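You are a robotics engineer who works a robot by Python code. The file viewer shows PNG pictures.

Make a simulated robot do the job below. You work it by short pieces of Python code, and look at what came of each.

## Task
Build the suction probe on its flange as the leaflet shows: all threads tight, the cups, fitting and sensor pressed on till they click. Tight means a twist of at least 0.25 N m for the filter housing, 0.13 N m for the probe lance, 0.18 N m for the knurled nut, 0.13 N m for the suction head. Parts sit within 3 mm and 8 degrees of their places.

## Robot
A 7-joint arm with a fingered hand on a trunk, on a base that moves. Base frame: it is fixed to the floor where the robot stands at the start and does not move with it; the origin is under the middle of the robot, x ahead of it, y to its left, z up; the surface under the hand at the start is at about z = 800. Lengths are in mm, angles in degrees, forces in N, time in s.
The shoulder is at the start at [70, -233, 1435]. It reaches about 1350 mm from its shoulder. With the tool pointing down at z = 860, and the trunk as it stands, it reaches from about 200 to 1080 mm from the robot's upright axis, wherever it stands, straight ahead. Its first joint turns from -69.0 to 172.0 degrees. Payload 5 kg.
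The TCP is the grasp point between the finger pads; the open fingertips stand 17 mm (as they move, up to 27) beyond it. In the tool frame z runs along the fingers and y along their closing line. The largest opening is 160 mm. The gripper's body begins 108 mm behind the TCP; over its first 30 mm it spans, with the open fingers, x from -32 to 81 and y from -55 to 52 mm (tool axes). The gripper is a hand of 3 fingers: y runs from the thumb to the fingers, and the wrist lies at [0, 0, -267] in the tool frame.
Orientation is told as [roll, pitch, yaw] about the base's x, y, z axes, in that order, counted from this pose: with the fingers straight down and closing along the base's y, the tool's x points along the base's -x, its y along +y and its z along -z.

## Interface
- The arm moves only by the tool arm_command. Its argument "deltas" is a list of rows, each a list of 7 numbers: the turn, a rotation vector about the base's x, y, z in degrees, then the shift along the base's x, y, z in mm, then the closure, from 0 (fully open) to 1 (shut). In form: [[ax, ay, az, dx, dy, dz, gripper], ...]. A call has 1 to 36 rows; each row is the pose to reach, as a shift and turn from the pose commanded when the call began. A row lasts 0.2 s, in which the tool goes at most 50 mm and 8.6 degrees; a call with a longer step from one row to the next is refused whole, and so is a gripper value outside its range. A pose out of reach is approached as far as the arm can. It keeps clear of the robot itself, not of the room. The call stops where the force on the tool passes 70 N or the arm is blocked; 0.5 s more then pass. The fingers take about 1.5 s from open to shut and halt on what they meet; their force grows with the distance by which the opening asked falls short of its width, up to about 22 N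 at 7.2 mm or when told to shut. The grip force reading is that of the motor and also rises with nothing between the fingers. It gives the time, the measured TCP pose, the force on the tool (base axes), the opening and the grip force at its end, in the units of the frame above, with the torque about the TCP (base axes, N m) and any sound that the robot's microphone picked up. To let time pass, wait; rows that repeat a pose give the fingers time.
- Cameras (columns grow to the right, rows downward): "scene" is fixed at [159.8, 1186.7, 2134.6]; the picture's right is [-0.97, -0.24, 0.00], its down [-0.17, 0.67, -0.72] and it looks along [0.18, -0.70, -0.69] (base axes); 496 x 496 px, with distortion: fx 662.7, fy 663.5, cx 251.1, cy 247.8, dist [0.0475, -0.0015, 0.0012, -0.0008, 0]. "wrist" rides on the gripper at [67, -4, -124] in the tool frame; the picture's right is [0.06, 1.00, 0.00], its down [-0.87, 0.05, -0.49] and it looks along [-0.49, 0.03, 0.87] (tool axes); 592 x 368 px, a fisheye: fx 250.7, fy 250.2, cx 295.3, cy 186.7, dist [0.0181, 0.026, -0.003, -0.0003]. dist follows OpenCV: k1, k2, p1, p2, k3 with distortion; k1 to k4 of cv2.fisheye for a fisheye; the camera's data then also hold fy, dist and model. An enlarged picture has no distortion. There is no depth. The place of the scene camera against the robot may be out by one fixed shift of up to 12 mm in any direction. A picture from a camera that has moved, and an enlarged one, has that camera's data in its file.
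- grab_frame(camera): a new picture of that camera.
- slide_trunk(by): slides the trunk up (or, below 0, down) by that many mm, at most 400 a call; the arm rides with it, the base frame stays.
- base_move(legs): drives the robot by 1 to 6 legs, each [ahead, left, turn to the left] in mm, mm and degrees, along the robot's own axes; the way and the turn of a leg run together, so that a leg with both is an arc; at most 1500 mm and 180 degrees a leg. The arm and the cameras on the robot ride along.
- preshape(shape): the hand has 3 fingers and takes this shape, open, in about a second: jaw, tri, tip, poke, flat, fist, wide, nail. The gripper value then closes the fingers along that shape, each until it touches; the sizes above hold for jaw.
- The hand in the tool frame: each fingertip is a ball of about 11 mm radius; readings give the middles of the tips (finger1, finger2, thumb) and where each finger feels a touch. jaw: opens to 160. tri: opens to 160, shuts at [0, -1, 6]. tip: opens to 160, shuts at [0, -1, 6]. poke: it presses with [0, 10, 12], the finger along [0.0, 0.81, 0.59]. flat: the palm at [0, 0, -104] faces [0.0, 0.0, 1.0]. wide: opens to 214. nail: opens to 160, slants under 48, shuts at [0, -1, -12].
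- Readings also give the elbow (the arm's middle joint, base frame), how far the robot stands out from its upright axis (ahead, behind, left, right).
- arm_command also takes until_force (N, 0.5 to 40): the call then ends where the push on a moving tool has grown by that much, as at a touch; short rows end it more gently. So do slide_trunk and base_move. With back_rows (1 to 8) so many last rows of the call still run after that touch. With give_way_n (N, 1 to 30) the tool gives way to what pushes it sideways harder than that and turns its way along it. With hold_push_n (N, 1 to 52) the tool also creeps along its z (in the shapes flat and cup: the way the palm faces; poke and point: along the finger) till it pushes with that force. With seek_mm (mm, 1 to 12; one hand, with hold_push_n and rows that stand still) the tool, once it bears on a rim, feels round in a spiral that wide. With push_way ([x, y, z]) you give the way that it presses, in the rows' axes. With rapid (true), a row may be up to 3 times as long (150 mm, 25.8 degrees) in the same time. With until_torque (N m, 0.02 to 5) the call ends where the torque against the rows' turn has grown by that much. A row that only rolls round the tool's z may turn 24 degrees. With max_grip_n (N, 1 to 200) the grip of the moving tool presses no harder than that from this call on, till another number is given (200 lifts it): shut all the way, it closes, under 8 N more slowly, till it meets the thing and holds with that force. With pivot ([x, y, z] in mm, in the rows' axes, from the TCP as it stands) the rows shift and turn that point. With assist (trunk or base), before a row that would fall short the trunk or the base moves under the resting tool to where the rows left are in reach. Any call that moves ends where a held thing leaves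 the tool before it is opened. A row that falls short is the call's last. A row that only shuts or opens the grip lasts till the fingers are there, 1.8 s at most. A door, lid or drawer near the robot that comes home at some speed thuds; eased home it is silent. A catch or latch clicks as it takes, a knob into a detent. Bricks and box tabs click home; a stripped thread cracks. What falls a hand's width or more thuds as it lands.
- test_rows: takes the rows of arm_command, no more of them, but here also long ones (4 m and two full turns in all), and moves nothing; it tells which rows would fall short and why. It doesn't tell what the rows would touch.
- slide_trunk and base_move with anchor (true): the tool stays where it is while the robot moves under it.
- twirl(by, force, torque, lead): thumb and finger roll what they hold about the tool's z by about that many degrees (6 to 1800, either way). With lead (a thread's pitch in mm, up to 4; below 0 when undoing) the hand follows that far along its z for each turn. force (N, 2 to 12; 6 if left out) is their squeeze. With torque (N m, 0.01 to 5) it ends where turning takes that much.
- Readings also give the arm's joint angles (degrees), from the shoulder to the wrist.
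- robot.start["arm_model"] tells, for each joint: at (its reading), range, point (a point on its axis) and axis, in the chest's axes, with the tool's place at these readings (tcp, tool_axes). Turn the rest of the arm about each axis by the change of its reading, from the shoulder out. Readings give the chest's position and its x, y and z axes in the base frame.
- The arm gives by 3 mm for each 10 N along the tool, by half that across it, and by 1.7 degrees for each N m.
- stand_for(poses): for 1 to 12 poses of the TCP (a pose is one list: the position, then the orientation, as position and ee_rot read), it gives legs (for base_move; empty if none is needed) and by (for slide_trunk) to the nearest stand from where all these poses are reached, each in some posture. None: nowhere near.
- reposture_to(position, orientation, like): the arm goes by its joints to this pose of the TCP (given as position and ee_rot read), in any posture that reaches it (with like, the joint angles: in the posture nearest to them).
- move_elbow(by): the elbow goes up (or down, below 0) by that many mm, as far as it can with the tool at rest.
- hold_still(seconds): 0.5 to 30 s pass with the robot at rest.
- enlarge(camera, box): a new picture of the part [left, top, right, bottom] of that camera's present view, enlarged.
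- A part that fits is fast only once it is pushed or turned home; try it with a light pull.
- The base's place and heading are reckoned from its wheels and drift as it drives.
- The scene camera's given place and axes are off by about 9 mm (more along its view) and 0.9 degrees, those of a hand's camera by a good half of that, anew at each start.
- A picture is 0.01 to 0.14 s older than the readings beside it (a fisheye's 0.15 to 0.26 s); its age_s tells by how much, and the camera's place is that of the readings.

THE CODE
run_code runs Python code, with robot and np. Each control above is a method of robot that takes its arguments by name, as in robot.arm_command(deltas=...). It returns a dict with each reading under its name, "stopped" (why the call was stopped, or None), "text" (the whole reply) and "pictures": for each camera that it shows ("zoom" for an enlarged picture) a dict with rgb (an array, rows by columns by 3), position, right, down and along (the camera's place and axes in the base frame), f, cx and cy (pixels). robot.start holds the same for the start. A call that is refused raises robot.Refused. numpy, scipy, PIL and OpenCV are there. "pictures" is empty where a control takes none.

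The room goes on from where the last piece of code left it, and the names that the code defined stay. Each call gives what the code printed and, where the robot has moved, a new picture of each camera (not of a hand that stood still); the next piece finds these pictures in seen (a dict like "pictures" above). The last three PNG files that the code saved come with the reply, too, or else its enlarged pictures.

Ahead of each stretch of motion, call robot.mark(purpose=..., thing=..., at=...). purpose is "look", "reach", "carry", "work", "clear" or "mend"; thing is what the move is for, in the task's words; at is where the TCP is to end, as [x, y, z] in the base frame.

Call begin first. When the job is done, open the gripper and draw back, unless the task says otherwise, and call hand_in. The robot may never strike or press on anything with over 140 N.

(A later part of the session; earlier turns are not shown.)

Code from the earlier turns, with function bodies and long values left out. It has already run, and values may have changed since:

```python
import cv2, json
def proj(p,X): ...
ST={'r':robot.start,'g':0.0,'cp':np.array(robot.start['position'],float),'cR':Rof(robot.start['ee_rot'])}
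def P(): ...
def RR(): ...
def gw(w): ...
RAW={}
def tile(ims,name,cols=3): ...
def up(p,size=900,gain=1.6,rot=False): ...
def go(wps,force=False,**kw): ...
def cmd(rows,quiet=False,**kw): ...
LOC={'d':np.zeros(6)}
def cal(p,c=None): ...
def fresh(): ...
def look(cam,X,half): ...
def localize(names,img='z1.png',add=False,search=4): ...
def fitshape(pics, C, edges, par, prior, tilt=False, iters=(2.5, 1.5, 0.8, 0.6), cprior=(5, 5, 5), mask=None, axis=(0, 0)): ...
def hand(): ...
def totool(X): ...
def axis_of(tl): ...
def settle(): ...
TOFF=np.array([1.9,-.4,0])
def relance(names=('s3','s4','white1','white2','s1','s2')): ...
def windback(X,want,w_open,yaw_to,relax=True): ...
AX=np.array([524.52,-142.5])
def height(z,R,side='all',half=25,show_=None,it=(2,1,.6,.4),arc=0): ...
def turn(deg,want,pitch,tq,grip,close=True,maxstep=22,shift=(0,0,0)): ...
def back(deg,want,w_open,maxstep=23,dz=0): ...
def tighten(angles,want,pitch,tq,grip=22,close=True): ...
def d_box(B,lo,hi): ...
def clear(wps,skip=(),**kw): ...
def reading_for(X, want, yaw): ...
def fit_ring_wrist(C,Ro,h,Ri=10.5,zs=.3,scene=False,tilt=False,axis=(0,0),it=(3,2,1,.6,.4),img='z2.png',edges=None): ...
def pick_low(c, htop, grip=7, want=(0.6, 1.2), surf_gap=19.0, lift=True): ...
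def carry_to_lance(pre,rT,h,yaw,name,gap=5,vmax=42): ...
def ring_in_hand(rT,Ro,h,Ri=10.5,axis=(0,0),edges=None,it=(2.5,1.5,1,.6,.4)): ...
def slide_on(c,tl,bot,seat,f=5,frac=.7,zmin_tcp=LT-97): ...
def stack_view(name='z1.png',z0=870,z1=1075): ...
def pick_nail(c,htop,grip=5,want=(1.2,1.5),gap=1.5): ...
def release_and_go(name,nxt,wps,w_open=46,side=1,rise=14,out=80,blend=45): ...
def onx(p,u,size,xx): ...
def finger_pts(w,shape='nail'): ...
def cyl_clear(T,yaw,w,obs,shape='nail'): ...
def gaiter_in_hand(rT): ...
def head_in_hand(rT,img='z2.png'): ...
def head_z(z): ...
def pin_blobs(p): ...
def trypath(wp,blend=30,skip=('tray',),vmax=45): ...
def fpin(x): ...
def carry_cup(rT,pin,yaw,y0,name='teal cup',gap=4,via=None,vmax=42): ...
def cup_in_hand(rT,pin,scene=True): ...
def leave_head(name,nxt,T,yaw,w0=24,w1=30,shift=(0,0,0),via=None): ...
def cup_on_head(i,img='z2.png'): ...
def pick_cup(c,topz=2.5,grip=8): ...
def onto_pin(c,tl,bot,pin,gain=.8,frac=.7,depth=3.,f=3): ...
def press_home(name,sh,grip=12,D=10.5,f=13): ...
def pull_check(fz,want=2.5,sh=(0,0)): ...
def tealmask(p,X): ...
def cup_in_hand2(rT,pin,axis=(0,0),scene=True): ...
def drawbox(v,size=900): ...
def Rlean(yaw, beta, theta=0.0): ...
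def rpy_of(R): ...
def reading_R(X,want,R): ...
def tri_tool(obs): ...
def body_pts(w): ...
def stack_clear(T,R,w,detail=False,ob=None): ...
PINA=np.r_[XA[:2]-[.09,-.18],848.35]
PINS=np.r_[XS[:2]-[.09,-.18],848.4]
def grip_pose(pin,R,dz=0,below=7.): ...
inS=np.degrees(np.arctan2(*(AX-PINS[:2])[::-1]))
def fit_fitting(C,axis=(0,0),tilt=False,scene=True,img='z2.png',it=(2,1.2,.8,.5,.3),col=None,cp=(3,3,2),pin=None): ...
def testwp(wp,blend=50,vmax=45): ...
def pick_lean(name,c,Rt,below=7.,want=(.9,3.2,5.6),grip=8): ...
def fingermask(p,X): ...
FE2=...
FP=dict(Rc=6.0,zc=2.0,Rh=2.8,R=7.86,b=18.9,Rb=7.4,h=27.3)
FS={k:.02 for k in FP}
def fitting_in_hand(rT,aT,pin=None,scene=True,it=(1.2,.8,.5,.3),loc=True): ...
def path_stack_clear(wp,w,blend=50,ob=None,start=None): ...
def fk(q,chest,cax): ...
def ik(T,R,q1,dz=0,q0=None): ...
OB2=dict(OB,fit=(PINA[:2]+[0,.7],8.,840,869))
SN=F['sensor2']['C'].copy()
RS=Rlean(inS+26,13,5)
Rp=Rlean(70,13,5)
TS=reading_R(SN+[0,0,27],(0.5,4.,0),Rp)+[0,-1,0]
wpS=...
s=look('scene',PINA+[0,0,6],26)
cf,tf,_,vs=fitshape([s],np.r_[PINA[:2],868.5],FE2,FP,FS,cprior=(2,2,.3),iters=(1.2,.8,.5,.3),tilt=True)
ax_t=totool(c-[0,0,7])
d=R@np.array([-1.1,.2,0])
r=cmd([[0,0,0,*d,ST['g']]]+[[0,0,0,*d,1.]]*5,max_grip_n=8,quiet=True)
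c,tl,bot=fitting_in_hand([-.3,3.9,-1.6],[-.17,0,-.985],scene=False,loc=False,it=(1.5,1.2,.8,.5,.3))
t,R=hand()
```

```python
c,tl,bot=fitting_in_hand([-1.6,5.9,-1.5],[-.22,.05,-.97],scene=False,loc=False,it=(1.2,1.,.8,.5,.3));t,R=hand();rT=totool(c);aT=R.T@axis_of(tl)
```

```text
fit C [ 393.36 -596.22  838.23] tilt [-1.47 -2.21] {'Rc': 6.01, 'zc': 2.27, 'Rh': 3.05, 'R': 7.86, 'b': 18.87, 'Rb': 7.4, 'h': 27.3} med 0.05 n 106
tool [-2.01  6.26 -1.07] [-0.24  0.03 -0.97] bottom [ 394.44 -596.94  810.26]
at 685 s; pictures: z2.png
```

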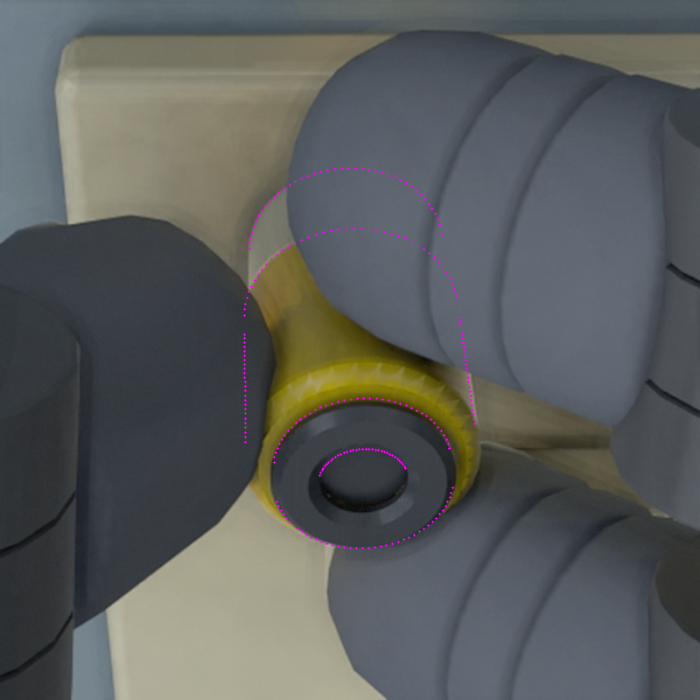

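```python
outS=(PINS-np.r_[AX,PINS[2]])/49.8;bT=rT-28*aT
TSp=reading_R(PINS+[0,0,7]+outS*3,bT,RS)+[.6,-1,0]
robot.mark(purpose='carry',thing='yellow sensor',at=[float(x) for x in TSp])
r=cmd([[0,0,0,0,0,0,1.]]+[[0,0,0,0,0,z,1.] for z in (3,9,17)],quiet=True);print(r['position'],r['grip_width'],r['grasp_force'],r.get('touch'),r['stopped'])
p=P()
wp=[(p+[0,0,38],rpy_of(Rp),None),(TSp+outS*120+[0,0,14],rpy_of(RS),None),(TSp+outS*25+[0,0,4],rpy_of(RS),None),(TSp,rpy_of(RS),None)]
m1=path_stack_clear(wp,4,blend=40,ob=OB2);m2=clear(wp,blend=40,skip=('tray','head','lance'));n,tx=testwp(wp,blend=40,vmax=36);print(n,tx)
if 'every row is in reach' in tx and m1>6 and m2>5 and r.get('touch'):
    r=go(wp,blend=40,vmax=36,hold=1,quiet=True);print(r['position'],r['ee_rot'],r['joint angles'],r['grip_width'],r['grasp_force'],r.get('touch'),r['wrist_force'],r['stopped']);settle()
    c,tl,bot=fitting_in_hand(rT+[.5,0,0],aT*[.85,1,1],pin=PINS,scene=False,it=(1.5,1.2,.8,.5,.3))
    t,R=hand();print(stack_clear(t+R@TOFF,R,4,True))
```

```text
[398.6, -599.0, 850.7] 0.9 7.9 [[6.3, 7.9, 7.2], [-9.8, 10.3, 5.6], [-0.9, -2.2, 4.8]] None
stack {'housing': 9.5, 'rings': 17.5, 'gaiter': 20.7, 'head': 9.4, 'cA': 23.9, 'cB': 49.7, 'cC': 26.5, 'fit': 77.7}
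clearance {'L1': 191, 'L1s': 275, 'L2': 160, 'wall': 278, 'plate': 39, 'flange': 10}
15 every row is in reach
[518.9, -201.4, 882.1] [-1.3, -13.1, 100.5] [85.1, 55.8, -114.4, 113.2, -54.5, -5.1, -46.9] 0.6 8.4 [[5.8, 8.1, 6.1], [-9.1, 9.1, 4.7], [-0.9, -2.1, 5.2]] [0.3, -0.2, 0.3] None
loc [ 0.06  2.32  0.06  0.02 -0.04 -0.09] true tcp [ 518.59 -199.34  883.58] -read [-0.41  1.66  1.48] {'s3': (18.0, -0.2), 's4': (20.3, 0.2), 's1': (-13.8, -1.5), 's2': (-0.0, 1.0)}
fit C [ 513.15 -196.46  885.68] tilt [ 1.83 -3.01] {'Rc': 6.01, 'zc': 2.27, 'Rh': 3.05, 'R': 7.86, 'b': 18.87, 'Rb': 7.4, 'h': 27.3} med 0.06 n 98
tool [-1.79  6.46 -1.  ] [-0.2   0.03 -0.98] bottom [ 514.62 -195.57  857.73] ('off', array([-3.52,  5.16]), 'top off', array([-2.05,  6.05]))
{'housing': 9.9, 'rings': 17.6, 'gaiter': 22.4, 'head': 10.4, 'cA': 23.6, 'cB': 50.8, 'cC': 28.6}
at 690 s; pictures: scene, wrist, z2.png
```

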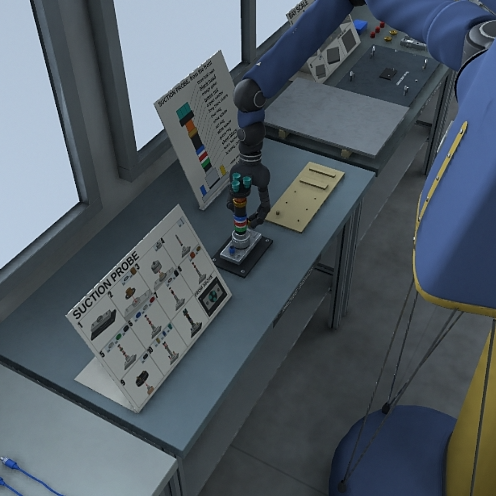

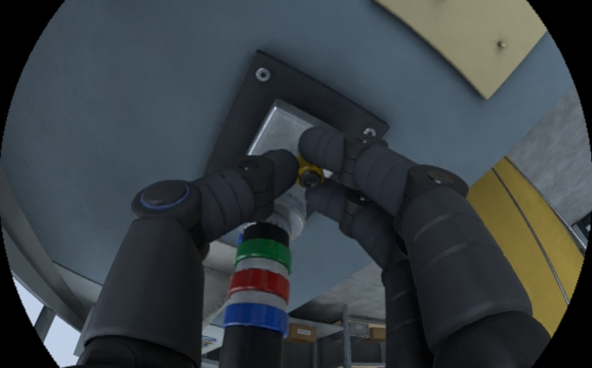

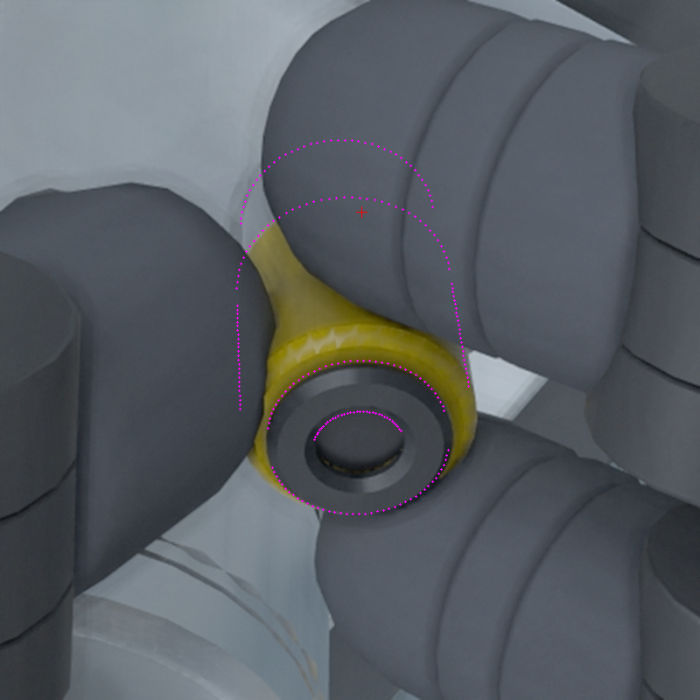

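```python
FIX=['s3','s4']
localize(FIX,img='z1.png',search=6)
c,tl,bot=fitting_in_hand([-1.8,6.45,-1.],[-.2,.03,-.98],pin=PINS,scene=True,loc=False)
t,R=hand();print(stack_clear(t+R@TOFF,R,4,True))
```

```text
loc [ 3.56  2.58  1.32 -0.03  0.01  0.02] true tcp [ 514.82 -199.08  882.78] -read [-4.18  1.92  0.68] {'s3': (-0.1, -0.1), 's4': (0.2, 0.0)}
fit C [ 509.35 -195.8   884.47] tilt [ 0.86 -3.08] {'Rc': 6.01, 'zc': 2.27, 'Rh': 3.05, 'R': 7.86, 'b': 18.87, 'Rb': 7.4, 'h': 27.3} med 0.07 n 202
tool [-2.08  6.44 -0.49] [-0.22  0.03 -0.97] bottom [ 510.85 -195.38  856.52] ('off', array([0.25, 4.97]), 'top off', array([1.75, 5.39]))
{'housing': 11.2, 'rings': 19.1, 'gaiter': 22.8, 'head': 10.9, 'cA': 25.4, 'cB': 51.4, 'cC': 28.1}
at 690 s; pictures: z1.png, z2.png
```

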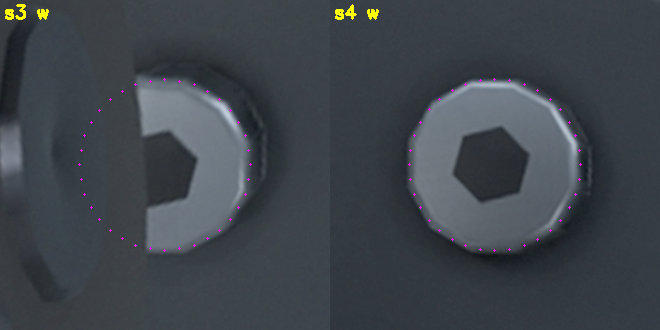

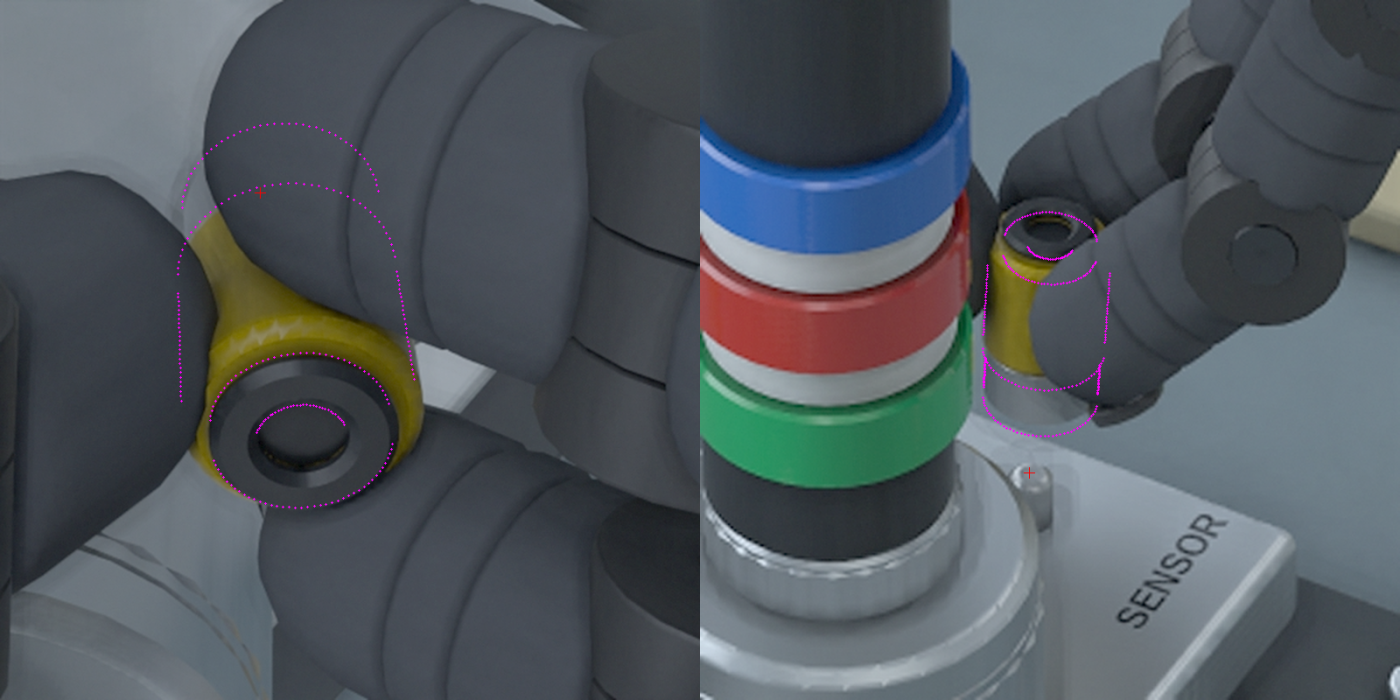

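```python
def sensor_fit(C,ax,pin=PINS,it=(1.2,.8,.5,.3)):
    a=axis_of(ax);pics=[look('wrist',C-a*14,24),look('scene',C-a*18,26)]
    def msk(p,X):
        ok=fingermask(p,X)
        if p['cam']=='scene':
            o=p['position'];d=X-o;k=((AX-o[:2])@d[:,:2].T)/(d[:,:2]**2).sum(1);Q=o+d*k[:,None];rr=np.hypot(*(Q[:,:2]-AX).T)
            ok&=rr>np.where(Q[:,2]<897,27,18.5)
        return ok
    c,tl,d,vs=fitshape(pics,C,FE2,FP,FS,cprior=(3,3,3),iters=it,tilt=True,axis=ax,mask=msk)
    for v,p in zip(vs,pics):
        u=(proj(p,pin)+.5)*800/p['rgb'].shape[0]-.5;cv2.drawMarker(v,(int(u[0]),int(u[1])),(255,0,0),cv2.MARKER_CROSS,12,1)
    tile([cv2.resize(x,(700,700),interpolation=cv2.INTER_AREA) for x in vs],'z2.png')
    bot=c-axis_of(tl)*28;t,R=hand();print('tool',totool(c),R.T@axis_of(tl),'bottom',bot,'off',pin[:2]-bot[:2],'top off',pin[:2]-c[:2]);return c,tl,bot
w=cal(RAW['wrist']);o=look('wrist',c,24)['position'];u=(o-c)/np.linalg.norm(o-c)
c,tl,bot=sensor_fit(c+u*1.7,tl)
```

```text
fit C [ 509.93 -197.3   885.9 ] tilt [ 3.21 -1.79] {'Rc': 6.01, 'zc': 2.27, 'Rh': 3.06, 'R': 7.86, 'b': 18.87, 'Rb': 7.4, 'h': 27.3} med 0.04 n 258
tool [-0.87  6.1  -2.23] [-0.18  0.02 -0.98] bottom [ 510.8  -195.73  857.95] off [0.3  5.32] top off [1.17 6.88]
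at 690 s; pictures: z2.png
```

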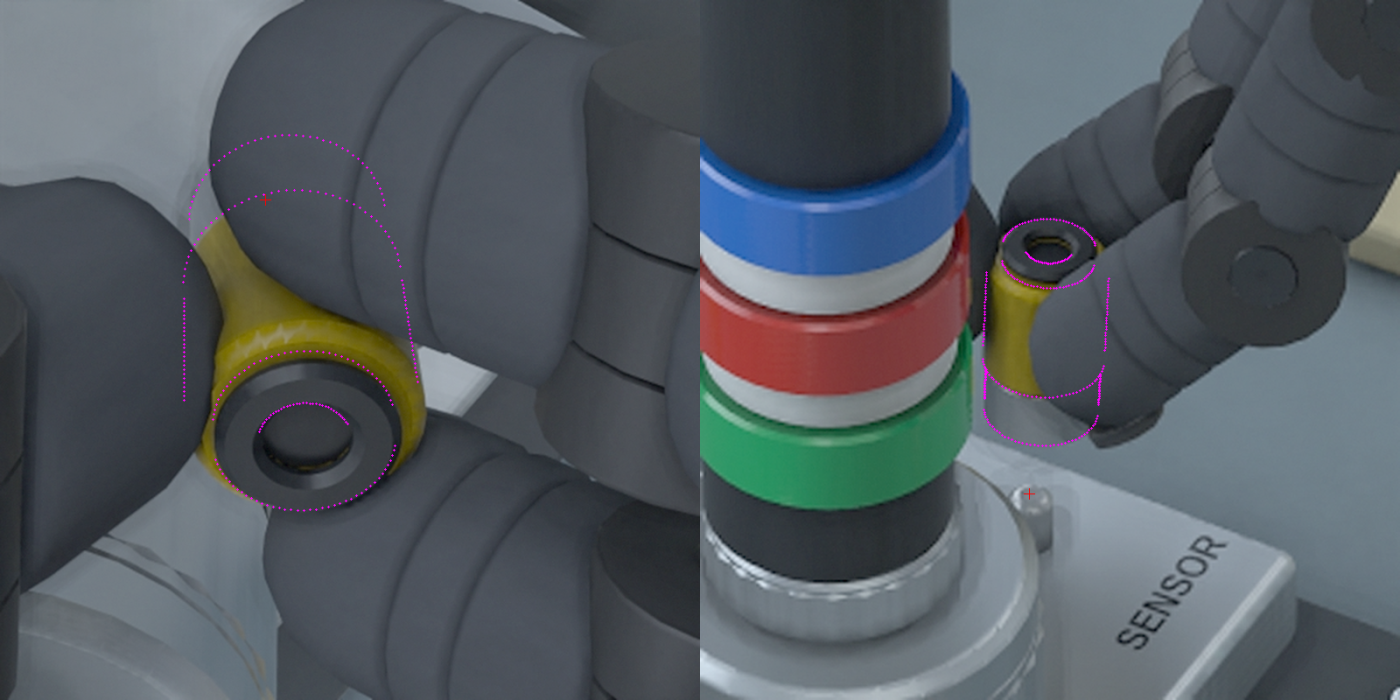

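```python
d=np.array([.1,5.0,-7.8]);c0=c+d
r=cmd([[0,0,0,*(d*[k,k,kz]),1.] for k,kz in((.35,.15),(.75,.45),(1,.78),(1,1))],until_force=3,quiet=True);print(r['position'],r['wrist_force'],r['stopped']);settle()
localize(FIX,img='z1.png',search=6);t,R=hand();c,tl,bot=sensor_fit(t+R@np.array([-.87,6.1,-2.2]),tl);print(stack_clear(t+R@TOFF,R,2,True))
```

```text
[517.8, -192.2, 874.7] [-1.0, -0.3, 0.4] None
loc [ 1.8   3.46  1.44 -0.03 -0.01  0.07] true tcp [ 515.37 -189.15  875.86] -read [-2.63  3.05  1.26] {'s3': (-0.2, -0.6), 's4': (0.3, 0.4)}
fit C [ 509.27 -191.54  879.24] tilt [ 2.99 -1.8 ] {'Rc': 6.0, 'zc': 2.27, 'Rh': 3.06, 'R': 7.86, 'b': 18.87, 'Rb': 7.4, 'h': 27.3} med 0.04 n 205
tool [-0.77  6.2  -2.6 ] [-0.18  0.02 -0.98] bottom [ 510.15 -190.09  851.29] off [ 0.95 -0.33] top off [1.83 1.13]
{'housing': 5.6, 'rings': 14.0, 'gaiter': 17.4, 'head': 7.4, 'cA': 22.5, 'cB': 47.6, 'cC': 24.1}
at 692 s; pictures: scene, wrist, z1.png, z2.png
```

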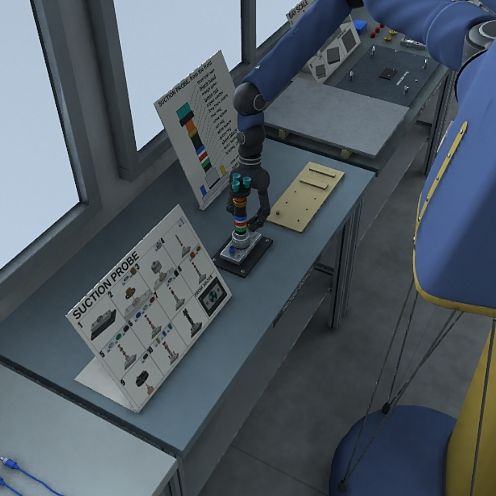

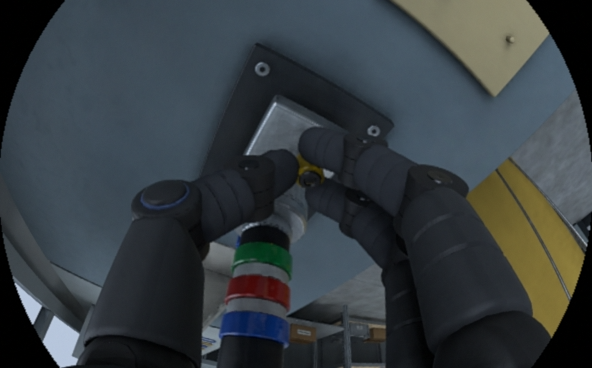

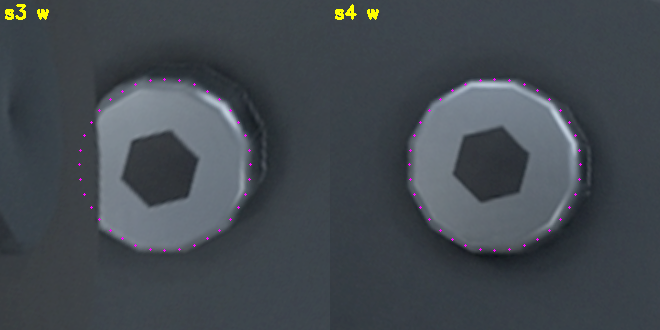

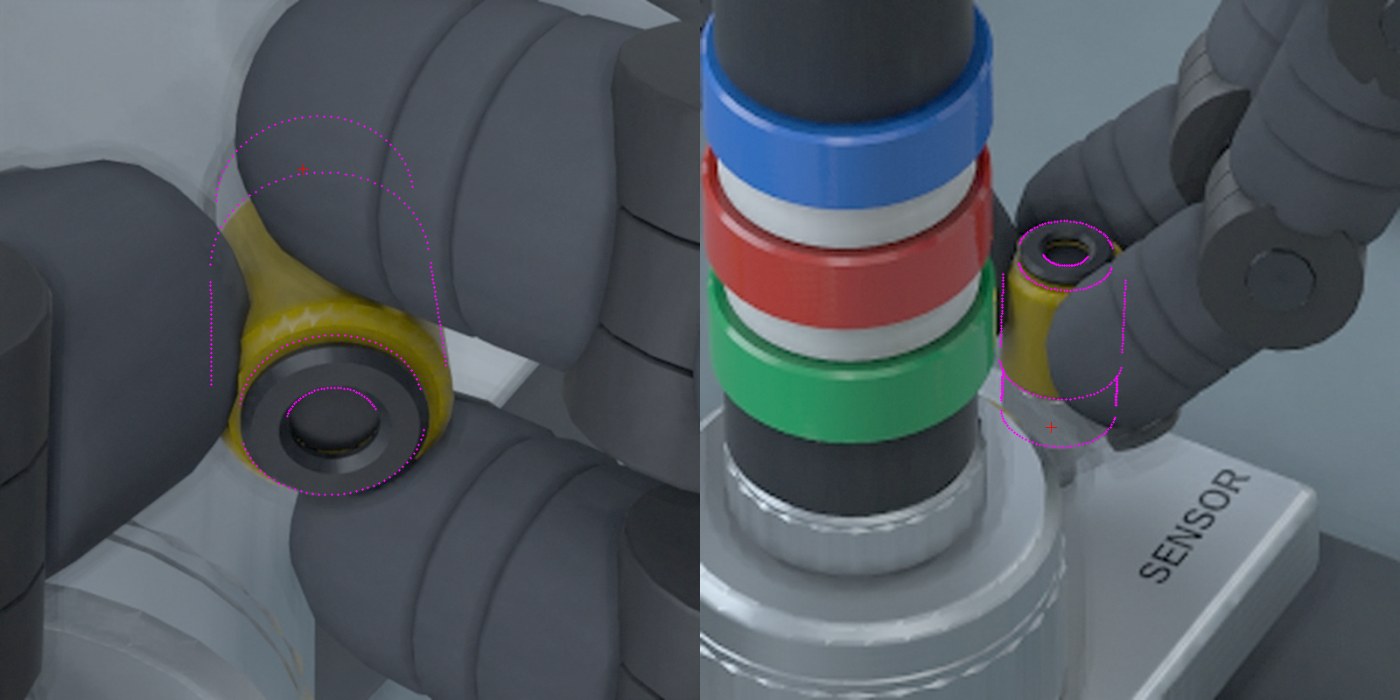

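```python
r=onto_pin(c,tl,bot,PINS,gain=.85,frac=0.,depth=3.5)
localize(FIX,img=None,search=6);t,R=hand();c,tl,bot=sensor_fit(t+R@np.array([-.8,6.2,-2.5]),tl);print(stack_clear(t+R@TOFF,R,2,True))
```

```text
d [ 0.81 -0.28  0.  ] [518.7, -194.3, 869.1] [0.2, -0.5, -0.3] None None
[-0.03, -0.52, 0.02]
loc [ 2.98  2.95  1.21 -0.03  0.01  0.03] true tcp [ 514.93 -192.06  870.13] -read [-3.67  2.24  1.03] {'s3': (-0.1, -0.2), 's4': (0.2, 0.1)}
fit C [ 509.58 -191.57  872.93] tilt [ 3.76 -2.43] {'Rc': 6.0, 'zc': 2.26, 'Rh': 3.06, 'R': 7.86, 'b': 18.87, 'Rb': 7.4, 'h': 27.3} med 0.07 n 205
tool [-1.    6.31 -2.62] [-0.17  0.03 -0.98] bottom [ 510.77 -189.74  845.01] off [ 0.33 -0.68] top off [1.52 1.16]
{'housing': 5.5, 'rings': 14.6, 'gaiter': 17.6, 'head': 8.8, 'cA': 25.3, 'cB': 49.2, 'cC': 26.8}
at 694 s; pictures: scene, wrist, z2.png
```

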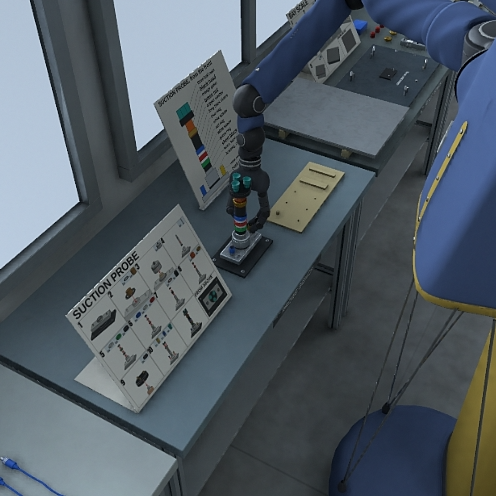

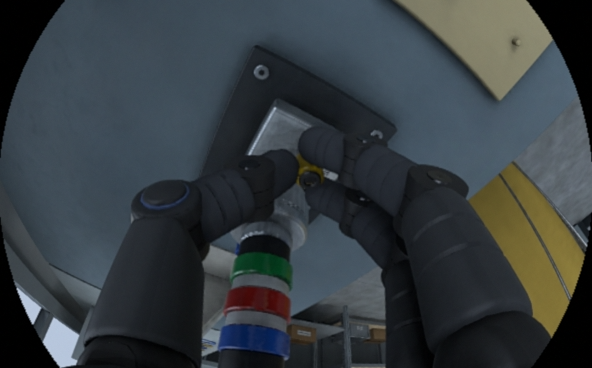

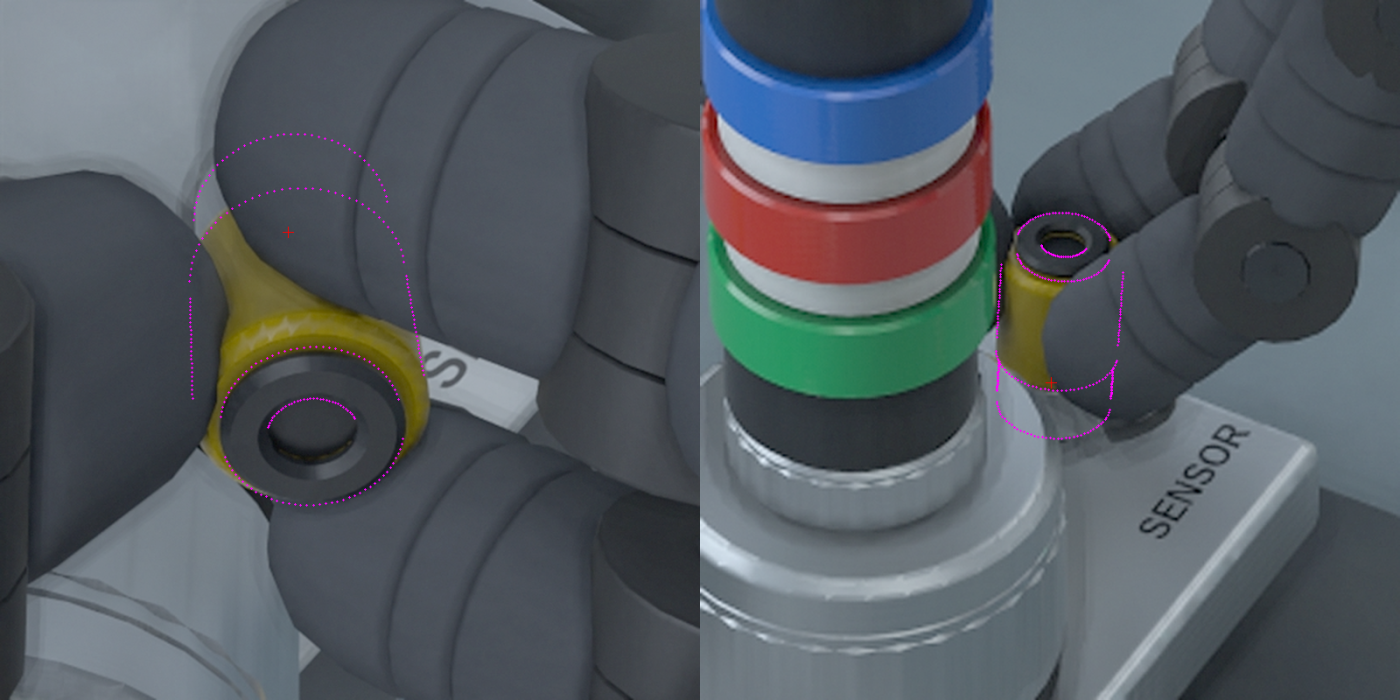

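```python
robot.mark(purpose='work',thing='yellow sensor',at=[float(x) for x in P()+[1.5,1.5,-5]])
zs=np.arange(.7,8.6,.7)
rows=[[0,0,0,1.5*min(1,(i+1)/3),1.6*min(1,(i+1)/3),-z,1.] for i,z in enumerate(zs)]
r=cmd(rows+[rows[-1]]*2,until_force=14,max_grip_n=12,quiet=True);print(r['position'],r['wrist_force'],r.get('mean force'),r['grip_width'],r['grasp_force'],r.get('touch'),'HEARD',r.get('heard'),r['stopped']);fresh()
localize(FIX,img=None,search=6);t,R=hand();c,tl,bot=sensor_fit(t+R@np.array([-1.,6.5,-3.5]),tl*.6);print(stack_clear(t+R@TOFF,R,2,True))
```

```text
[520.7, -192.9, 863.2] [-0.4, -2.6, 8.7] [-0.3, -3.32, 8.35] 1.9 12.1 [[6.7, 7.2, 7.4], [-7.7, 10.3, 4.6], [-0.6, -0.4, 3.7]] HEARD snap None
loc [ 1.3   3.6   1.33 -0.02  0.02 -0.  ] true tcp [ 518.5  -189.74  864.63] -read [-2.2   3.16  1.43] {'s3': (-0.0, 0.1), 's4': (0.1, -0.2)}
fit C [ 511.05 -190.35  868.51] tilt [-0.02 -1.72] {'Rc': 6.0, 'zc': 2.26, 'Rh': 3.06, 'R': 7.86, 'b': 18.87, 'Rb': 7.4, 'h': 27.3} med 0.1 n 202
tool [-1.37  6.28 -3.85] [-0.23  0.01 -0.97] bottom [ 511.89 -190.36  840.53] off [-0.79 -0.06] top off [ 0.05 -0.07]
{'housing': 3.8, 'rings': 12.9, 'gaiter': 17.0, 'head': 8.4, 'cA': 27.1, 'cB': 49.5, 'cC': 29.3}
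at 697 s; pictures: scene, wrist, z2.png
```

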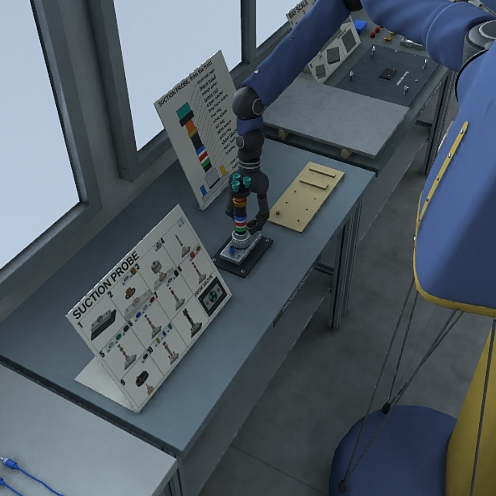

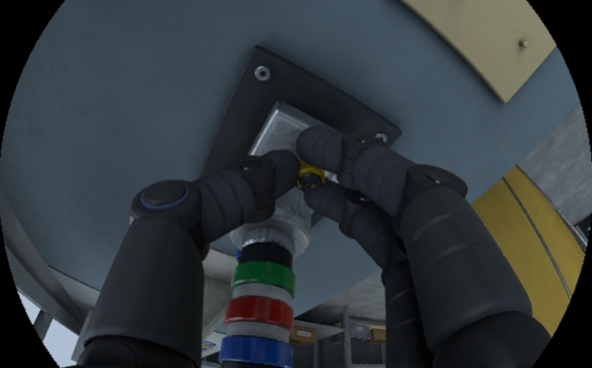

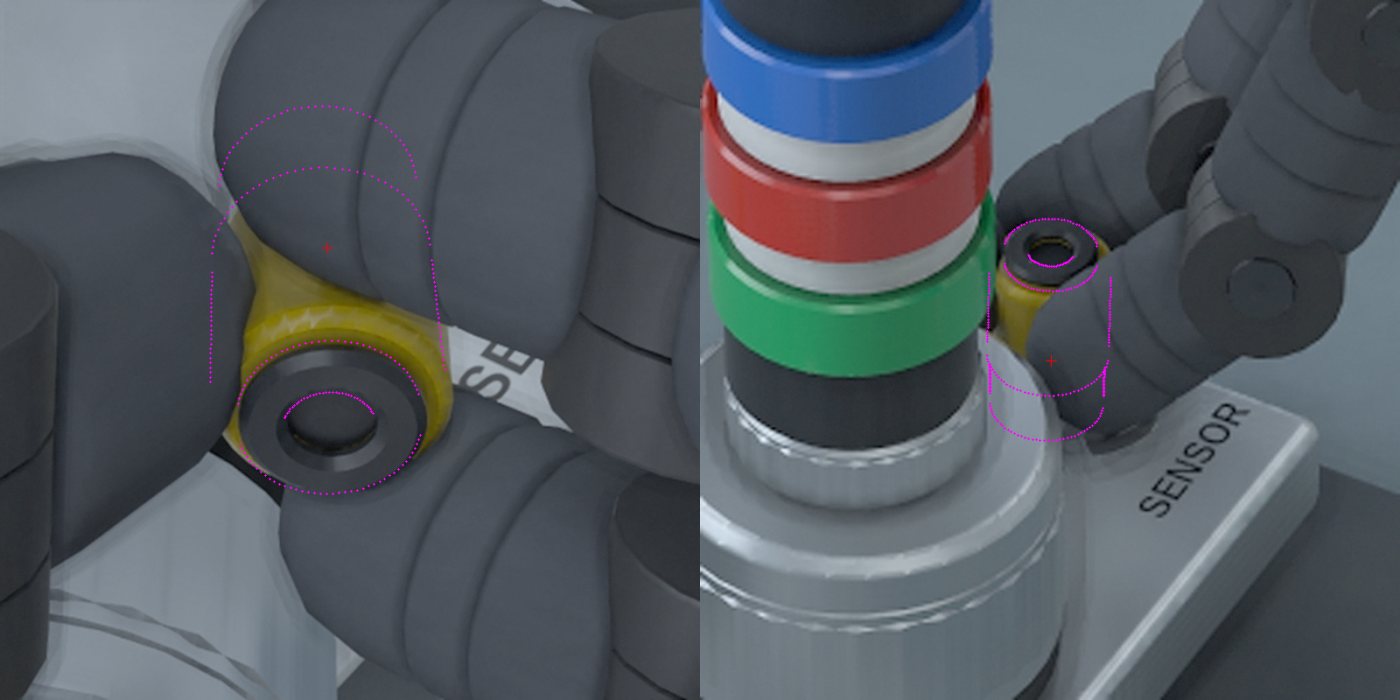

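```python
r=cmd([[0,0,0,0,-.4,z,1.] for z in (2,3.8,5,5,5)],quiet=True);print(r['position'],r.get('mean force'),r.get('heard'),r['stopped'],r['grip_width']);fresh()
localize(FIX,img=None,search=6);t,R=hand();c,tl,bot=sensor_fit(t+R@np.array([-1.3,6.3,-3.]),np.zeros(2))
```

```text
[521.3, -192.9, 863.2] [-0.19, 0.39, -2.36] None None 1.4
loc [ 3.32  1.51  1.49 -0.02  0.04 -0.03] true tcp [ 517.49 -191.6   863.03] -read [-3.81  1.3  -0.17] {'s3': (0.0, 0.3), 's4': (0.1, -0.5)}
fit C [ 510.88 -190.42  868.68] tilt [ 1.11 -1.33] {'Rc': 6.01, 'zc': 2.26, 'Rh': 3.06, 'R': 7.86, 'b': 18.87, 'Rb': 7.4, 'h': 27.3} med 0.09 n 195
tool [-1.4   6.28 -3.16] [-0.21  0.01 -0.98] bottom [ 511.53 -189.88  840.69] off [-0.43 -0.54] top off [0.22 0.01]
at 698 s; pictures: scene, wrist, z2.png
```

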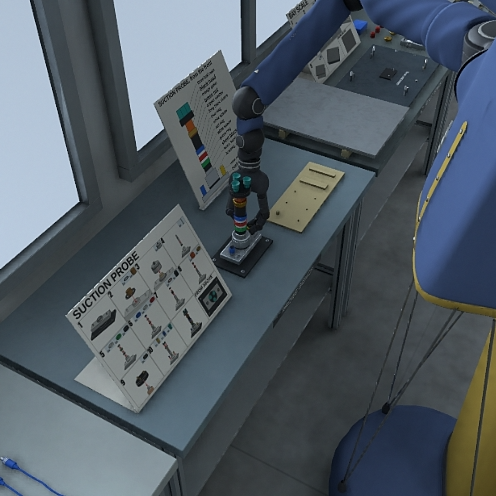

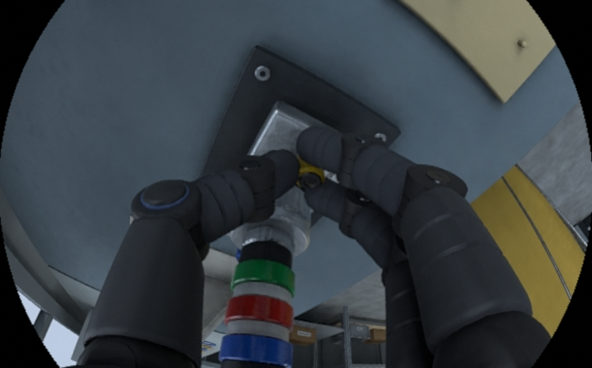

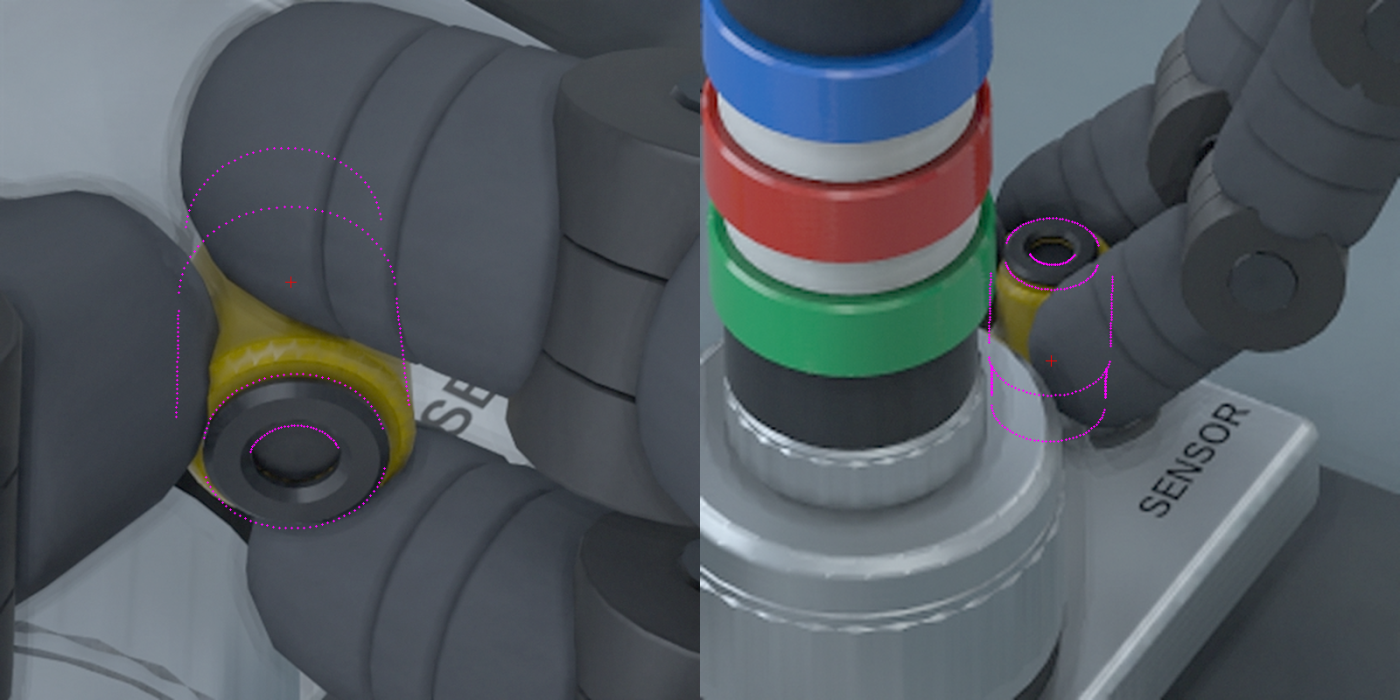

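```python
OB3=dict(OB2,sens=(PINS[:2],8.,840,869))
p=P();e0=list(ST['r']['ee_rot']);END=p+outS*160+[0,0,115]
robot.mark(purpose='clear',thing='yellow sensor',at=[float(x) for x in END])
r=cmd([[0,0,0,0,-.3,-.6,gw(28)]]*2,quiet=True);print(r['wrist_force'],r['grip_width'],r.get('touch'),r.get('heard'))
p=P();wp=[(p+outS*14+[0,0,30],e0,None),(p+outS*80+[0,0,65],e0,gw(40)),(END,rpy_of(Rlean(inS+10,13,10)),0.)]
m1=path_stack_clear(wp,28,blend=30,ob=OB3);m2=clear(wp,blend=30,skip=('tray','head','lance'));n,tx=testwp(wp,blend=30);print(n,tx)
if 'every row is in reach' in tx and m1>2:
    r=go(wp,blend=30,hold=4,quiet=True);print(r['position'],r['grip_width'],r['wrist_force'],r.get('heard'),r['stopped']);fresh()
    stack_view('z1.png',845,1090)
    localize(['s3','s4'],img=None,search=6)
    tile([up(look('wrist',np.r_[AX,940],150),900)],'z3.png')
    c,tl,bot=sensor_fit(np.r_[PINS[:2],868.5],np.zeros(2))
```

```text
[-0.1, 0.6, -0.5] 28.8 None None
stack {'housing': 10.5, 'rings': 13.7, 'gaiter': 16.7, 'head': 8.0, 'cA': 23.4, 'cB': 48.4, 'cC': 26.9, 'fit': 73.3, 'sens': 1.8}
clearance {'L1': 187, 'L1s': 267, 'L2': 124, 'wall': 237, 'plate': 301, 'flange': 5}
8 every row is in reach
at 699 s; pictures: scene, wrist
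```

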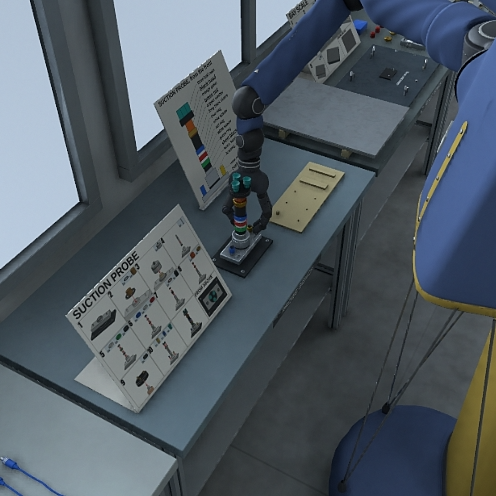

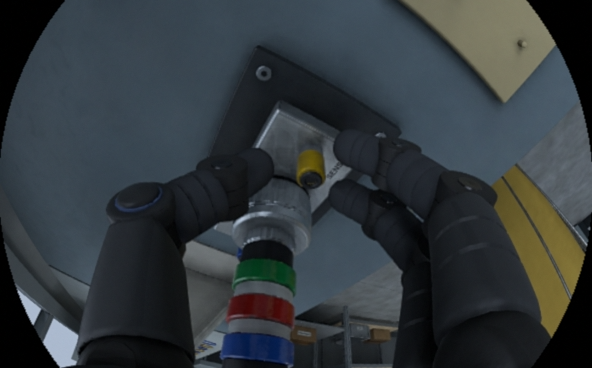

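```python
R=RR();p=P()
wp=[(p+R@np.array([3,2.5,-34.]),e0,None),(p+outS*80+[0,0,70],e0,gw(40)),(END,rpy_of(Rlean(inS+10,13,10)),0.)]
m1=path_stack_clear(wp,28,blend=22,ob=OB3);n,tx=testwp(wp,blend=22);print(n,tx)
if 'every row is in reach' in tx and m1>3:
    r=go(wp,blend=22,hold=4,quiet=True);print(r['position'],r['grip_width'],r['wrist_force'],r.get('heard'),r['stopped']);fresh()
    stack_view('z1.png',845,1090)
    localize(['s3','s4'],img=None,search=6)
    tile([up(look('wrist',np.r_[AX,940],150),900)],'z3.png')
    c,tl,bot=sensor_fit(np.r_[PINS[:2],868.5],np.zeros(2))
```

```text
stack {'housing': 10.2, 'rings': 13.1, 'gaiter': 16.1, 'head': 7.4, 'cA': 22.0, 'cB': 47.8, 'cC': 25.9, 'fit': 72.8, 'sens': 1.4}
8 every row is in reach
at 699 s; pictures: scene, wrist
```

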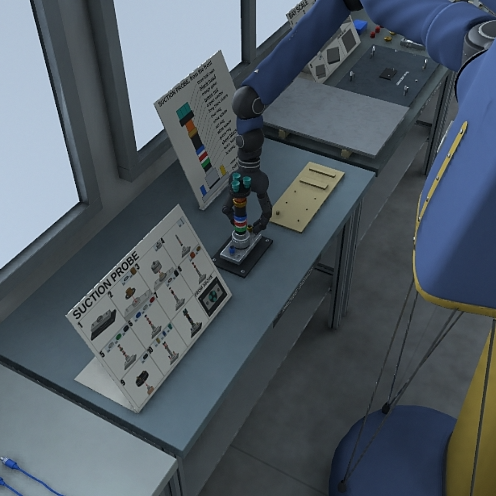

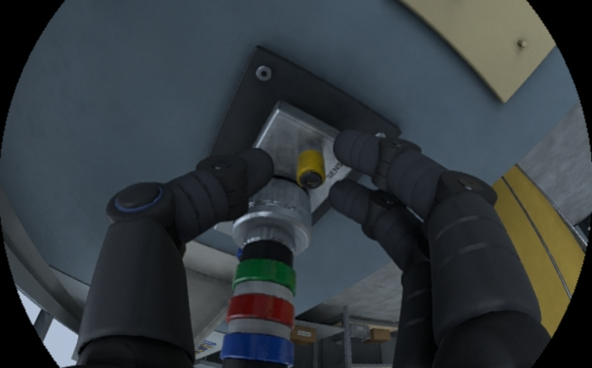

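```python
off=np.array([-1.2,2.,0]);print([stack_clear(p+off+R@np.array([3,2.5,-34.])*k,R,28,True,OB3)['sens'] for k in (0,.1,.2,.4,.6,1)])
wp=[(p+R@np.array([4,3.5,-34.]),e0,gw(34)),(p+outS*80+[0,0,70],e0,gw(44)),(END,rpy_of(Rlean(inS+10,13,10)),0.)]
g=[stack_clear(p+off+R@np.array([4,3.5,-34.])*k,R,28,True,OB3)['sens'] for k in (0,.1,.2,.4,.6,1)];print(g)
if min(g)>=g[0]-.2:
    r=go(wp,blend=22,hold=4,quiet=True);print(r['position'],r['grip_width'],r['wrist_force'],r.get('heard'),r['stopped']);fresh()
    stack_view('z1.png',845,1090)
    localize(['s3','s4'],img=None,search=6)
    tile([up(look('wrist',np.r_[AX,940],150),900)],'z3.png')
    c,tl,bot=sensor_fit(np.r_[PINS[:2],868.5],np.zeros(2))
```

```text
[1.8, 1.9, 1.5, 1.9, 5.2, 15.8]
[1.8, 1.9, 1.5, 2.0, 5.3, 15.9]
at 699 s; pictures: none, as the robot has not moved
```

```python
wp=[(p+R@np.array([3,4,-34.]),e0,gw(38)),(p+outS*80+[0,0,70],e0,gw(46)),(END,rpy_of(Rlean(inS+10,13,10)),0.)]
r=go(wp,blend=22,hold=4,quiet=True);print(r['position'],r['grip_width'],r['wrist_force'],r.get('heard'),r['stopped']);fresh()
stack_view('z1.png',845,1090)
localize(['s3','s4'],img=None,search=6)
tile([up(look('wrist',np.r_[AX,940],150),900)],'z3.png')
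c,tl,bot=sensor_fit(np.r_[PINS[:2],868.5],np.zeros(2))
```

```text
[478.5, -350.4, 979.6] 160.0 [0.5, 0.1, 0.5] None None
loc [ 2.14  2.13  1.36 -0.06  0.04  0.05] true tcp [ 476.33 -347.72  979.99] -read [-2.17  2.68  0.39] {'s3': (-0.3, -0.3), 's4': (0.5, 0.2)}
fit C [ 511.11 -190.49  868.32] tilt [0.03 0.24] {'Rc': 6.0, 'zc': 2.27, 'Rh': 3.05, 'R': 7.86, 'b': 18.87, 'Rb': 7.4, 'h': 27.3} med 0.04 n 446
tool [-130.23  -16.08  144.02] [-0.22 -0.04 -0.97] bottom [ 510.99 -190.47  840.32] off [0.11 0.06] top off [-0.01  0.08]
at 702 s; pictures: scene, wrist, z1.png, z3.png, z2.png
```

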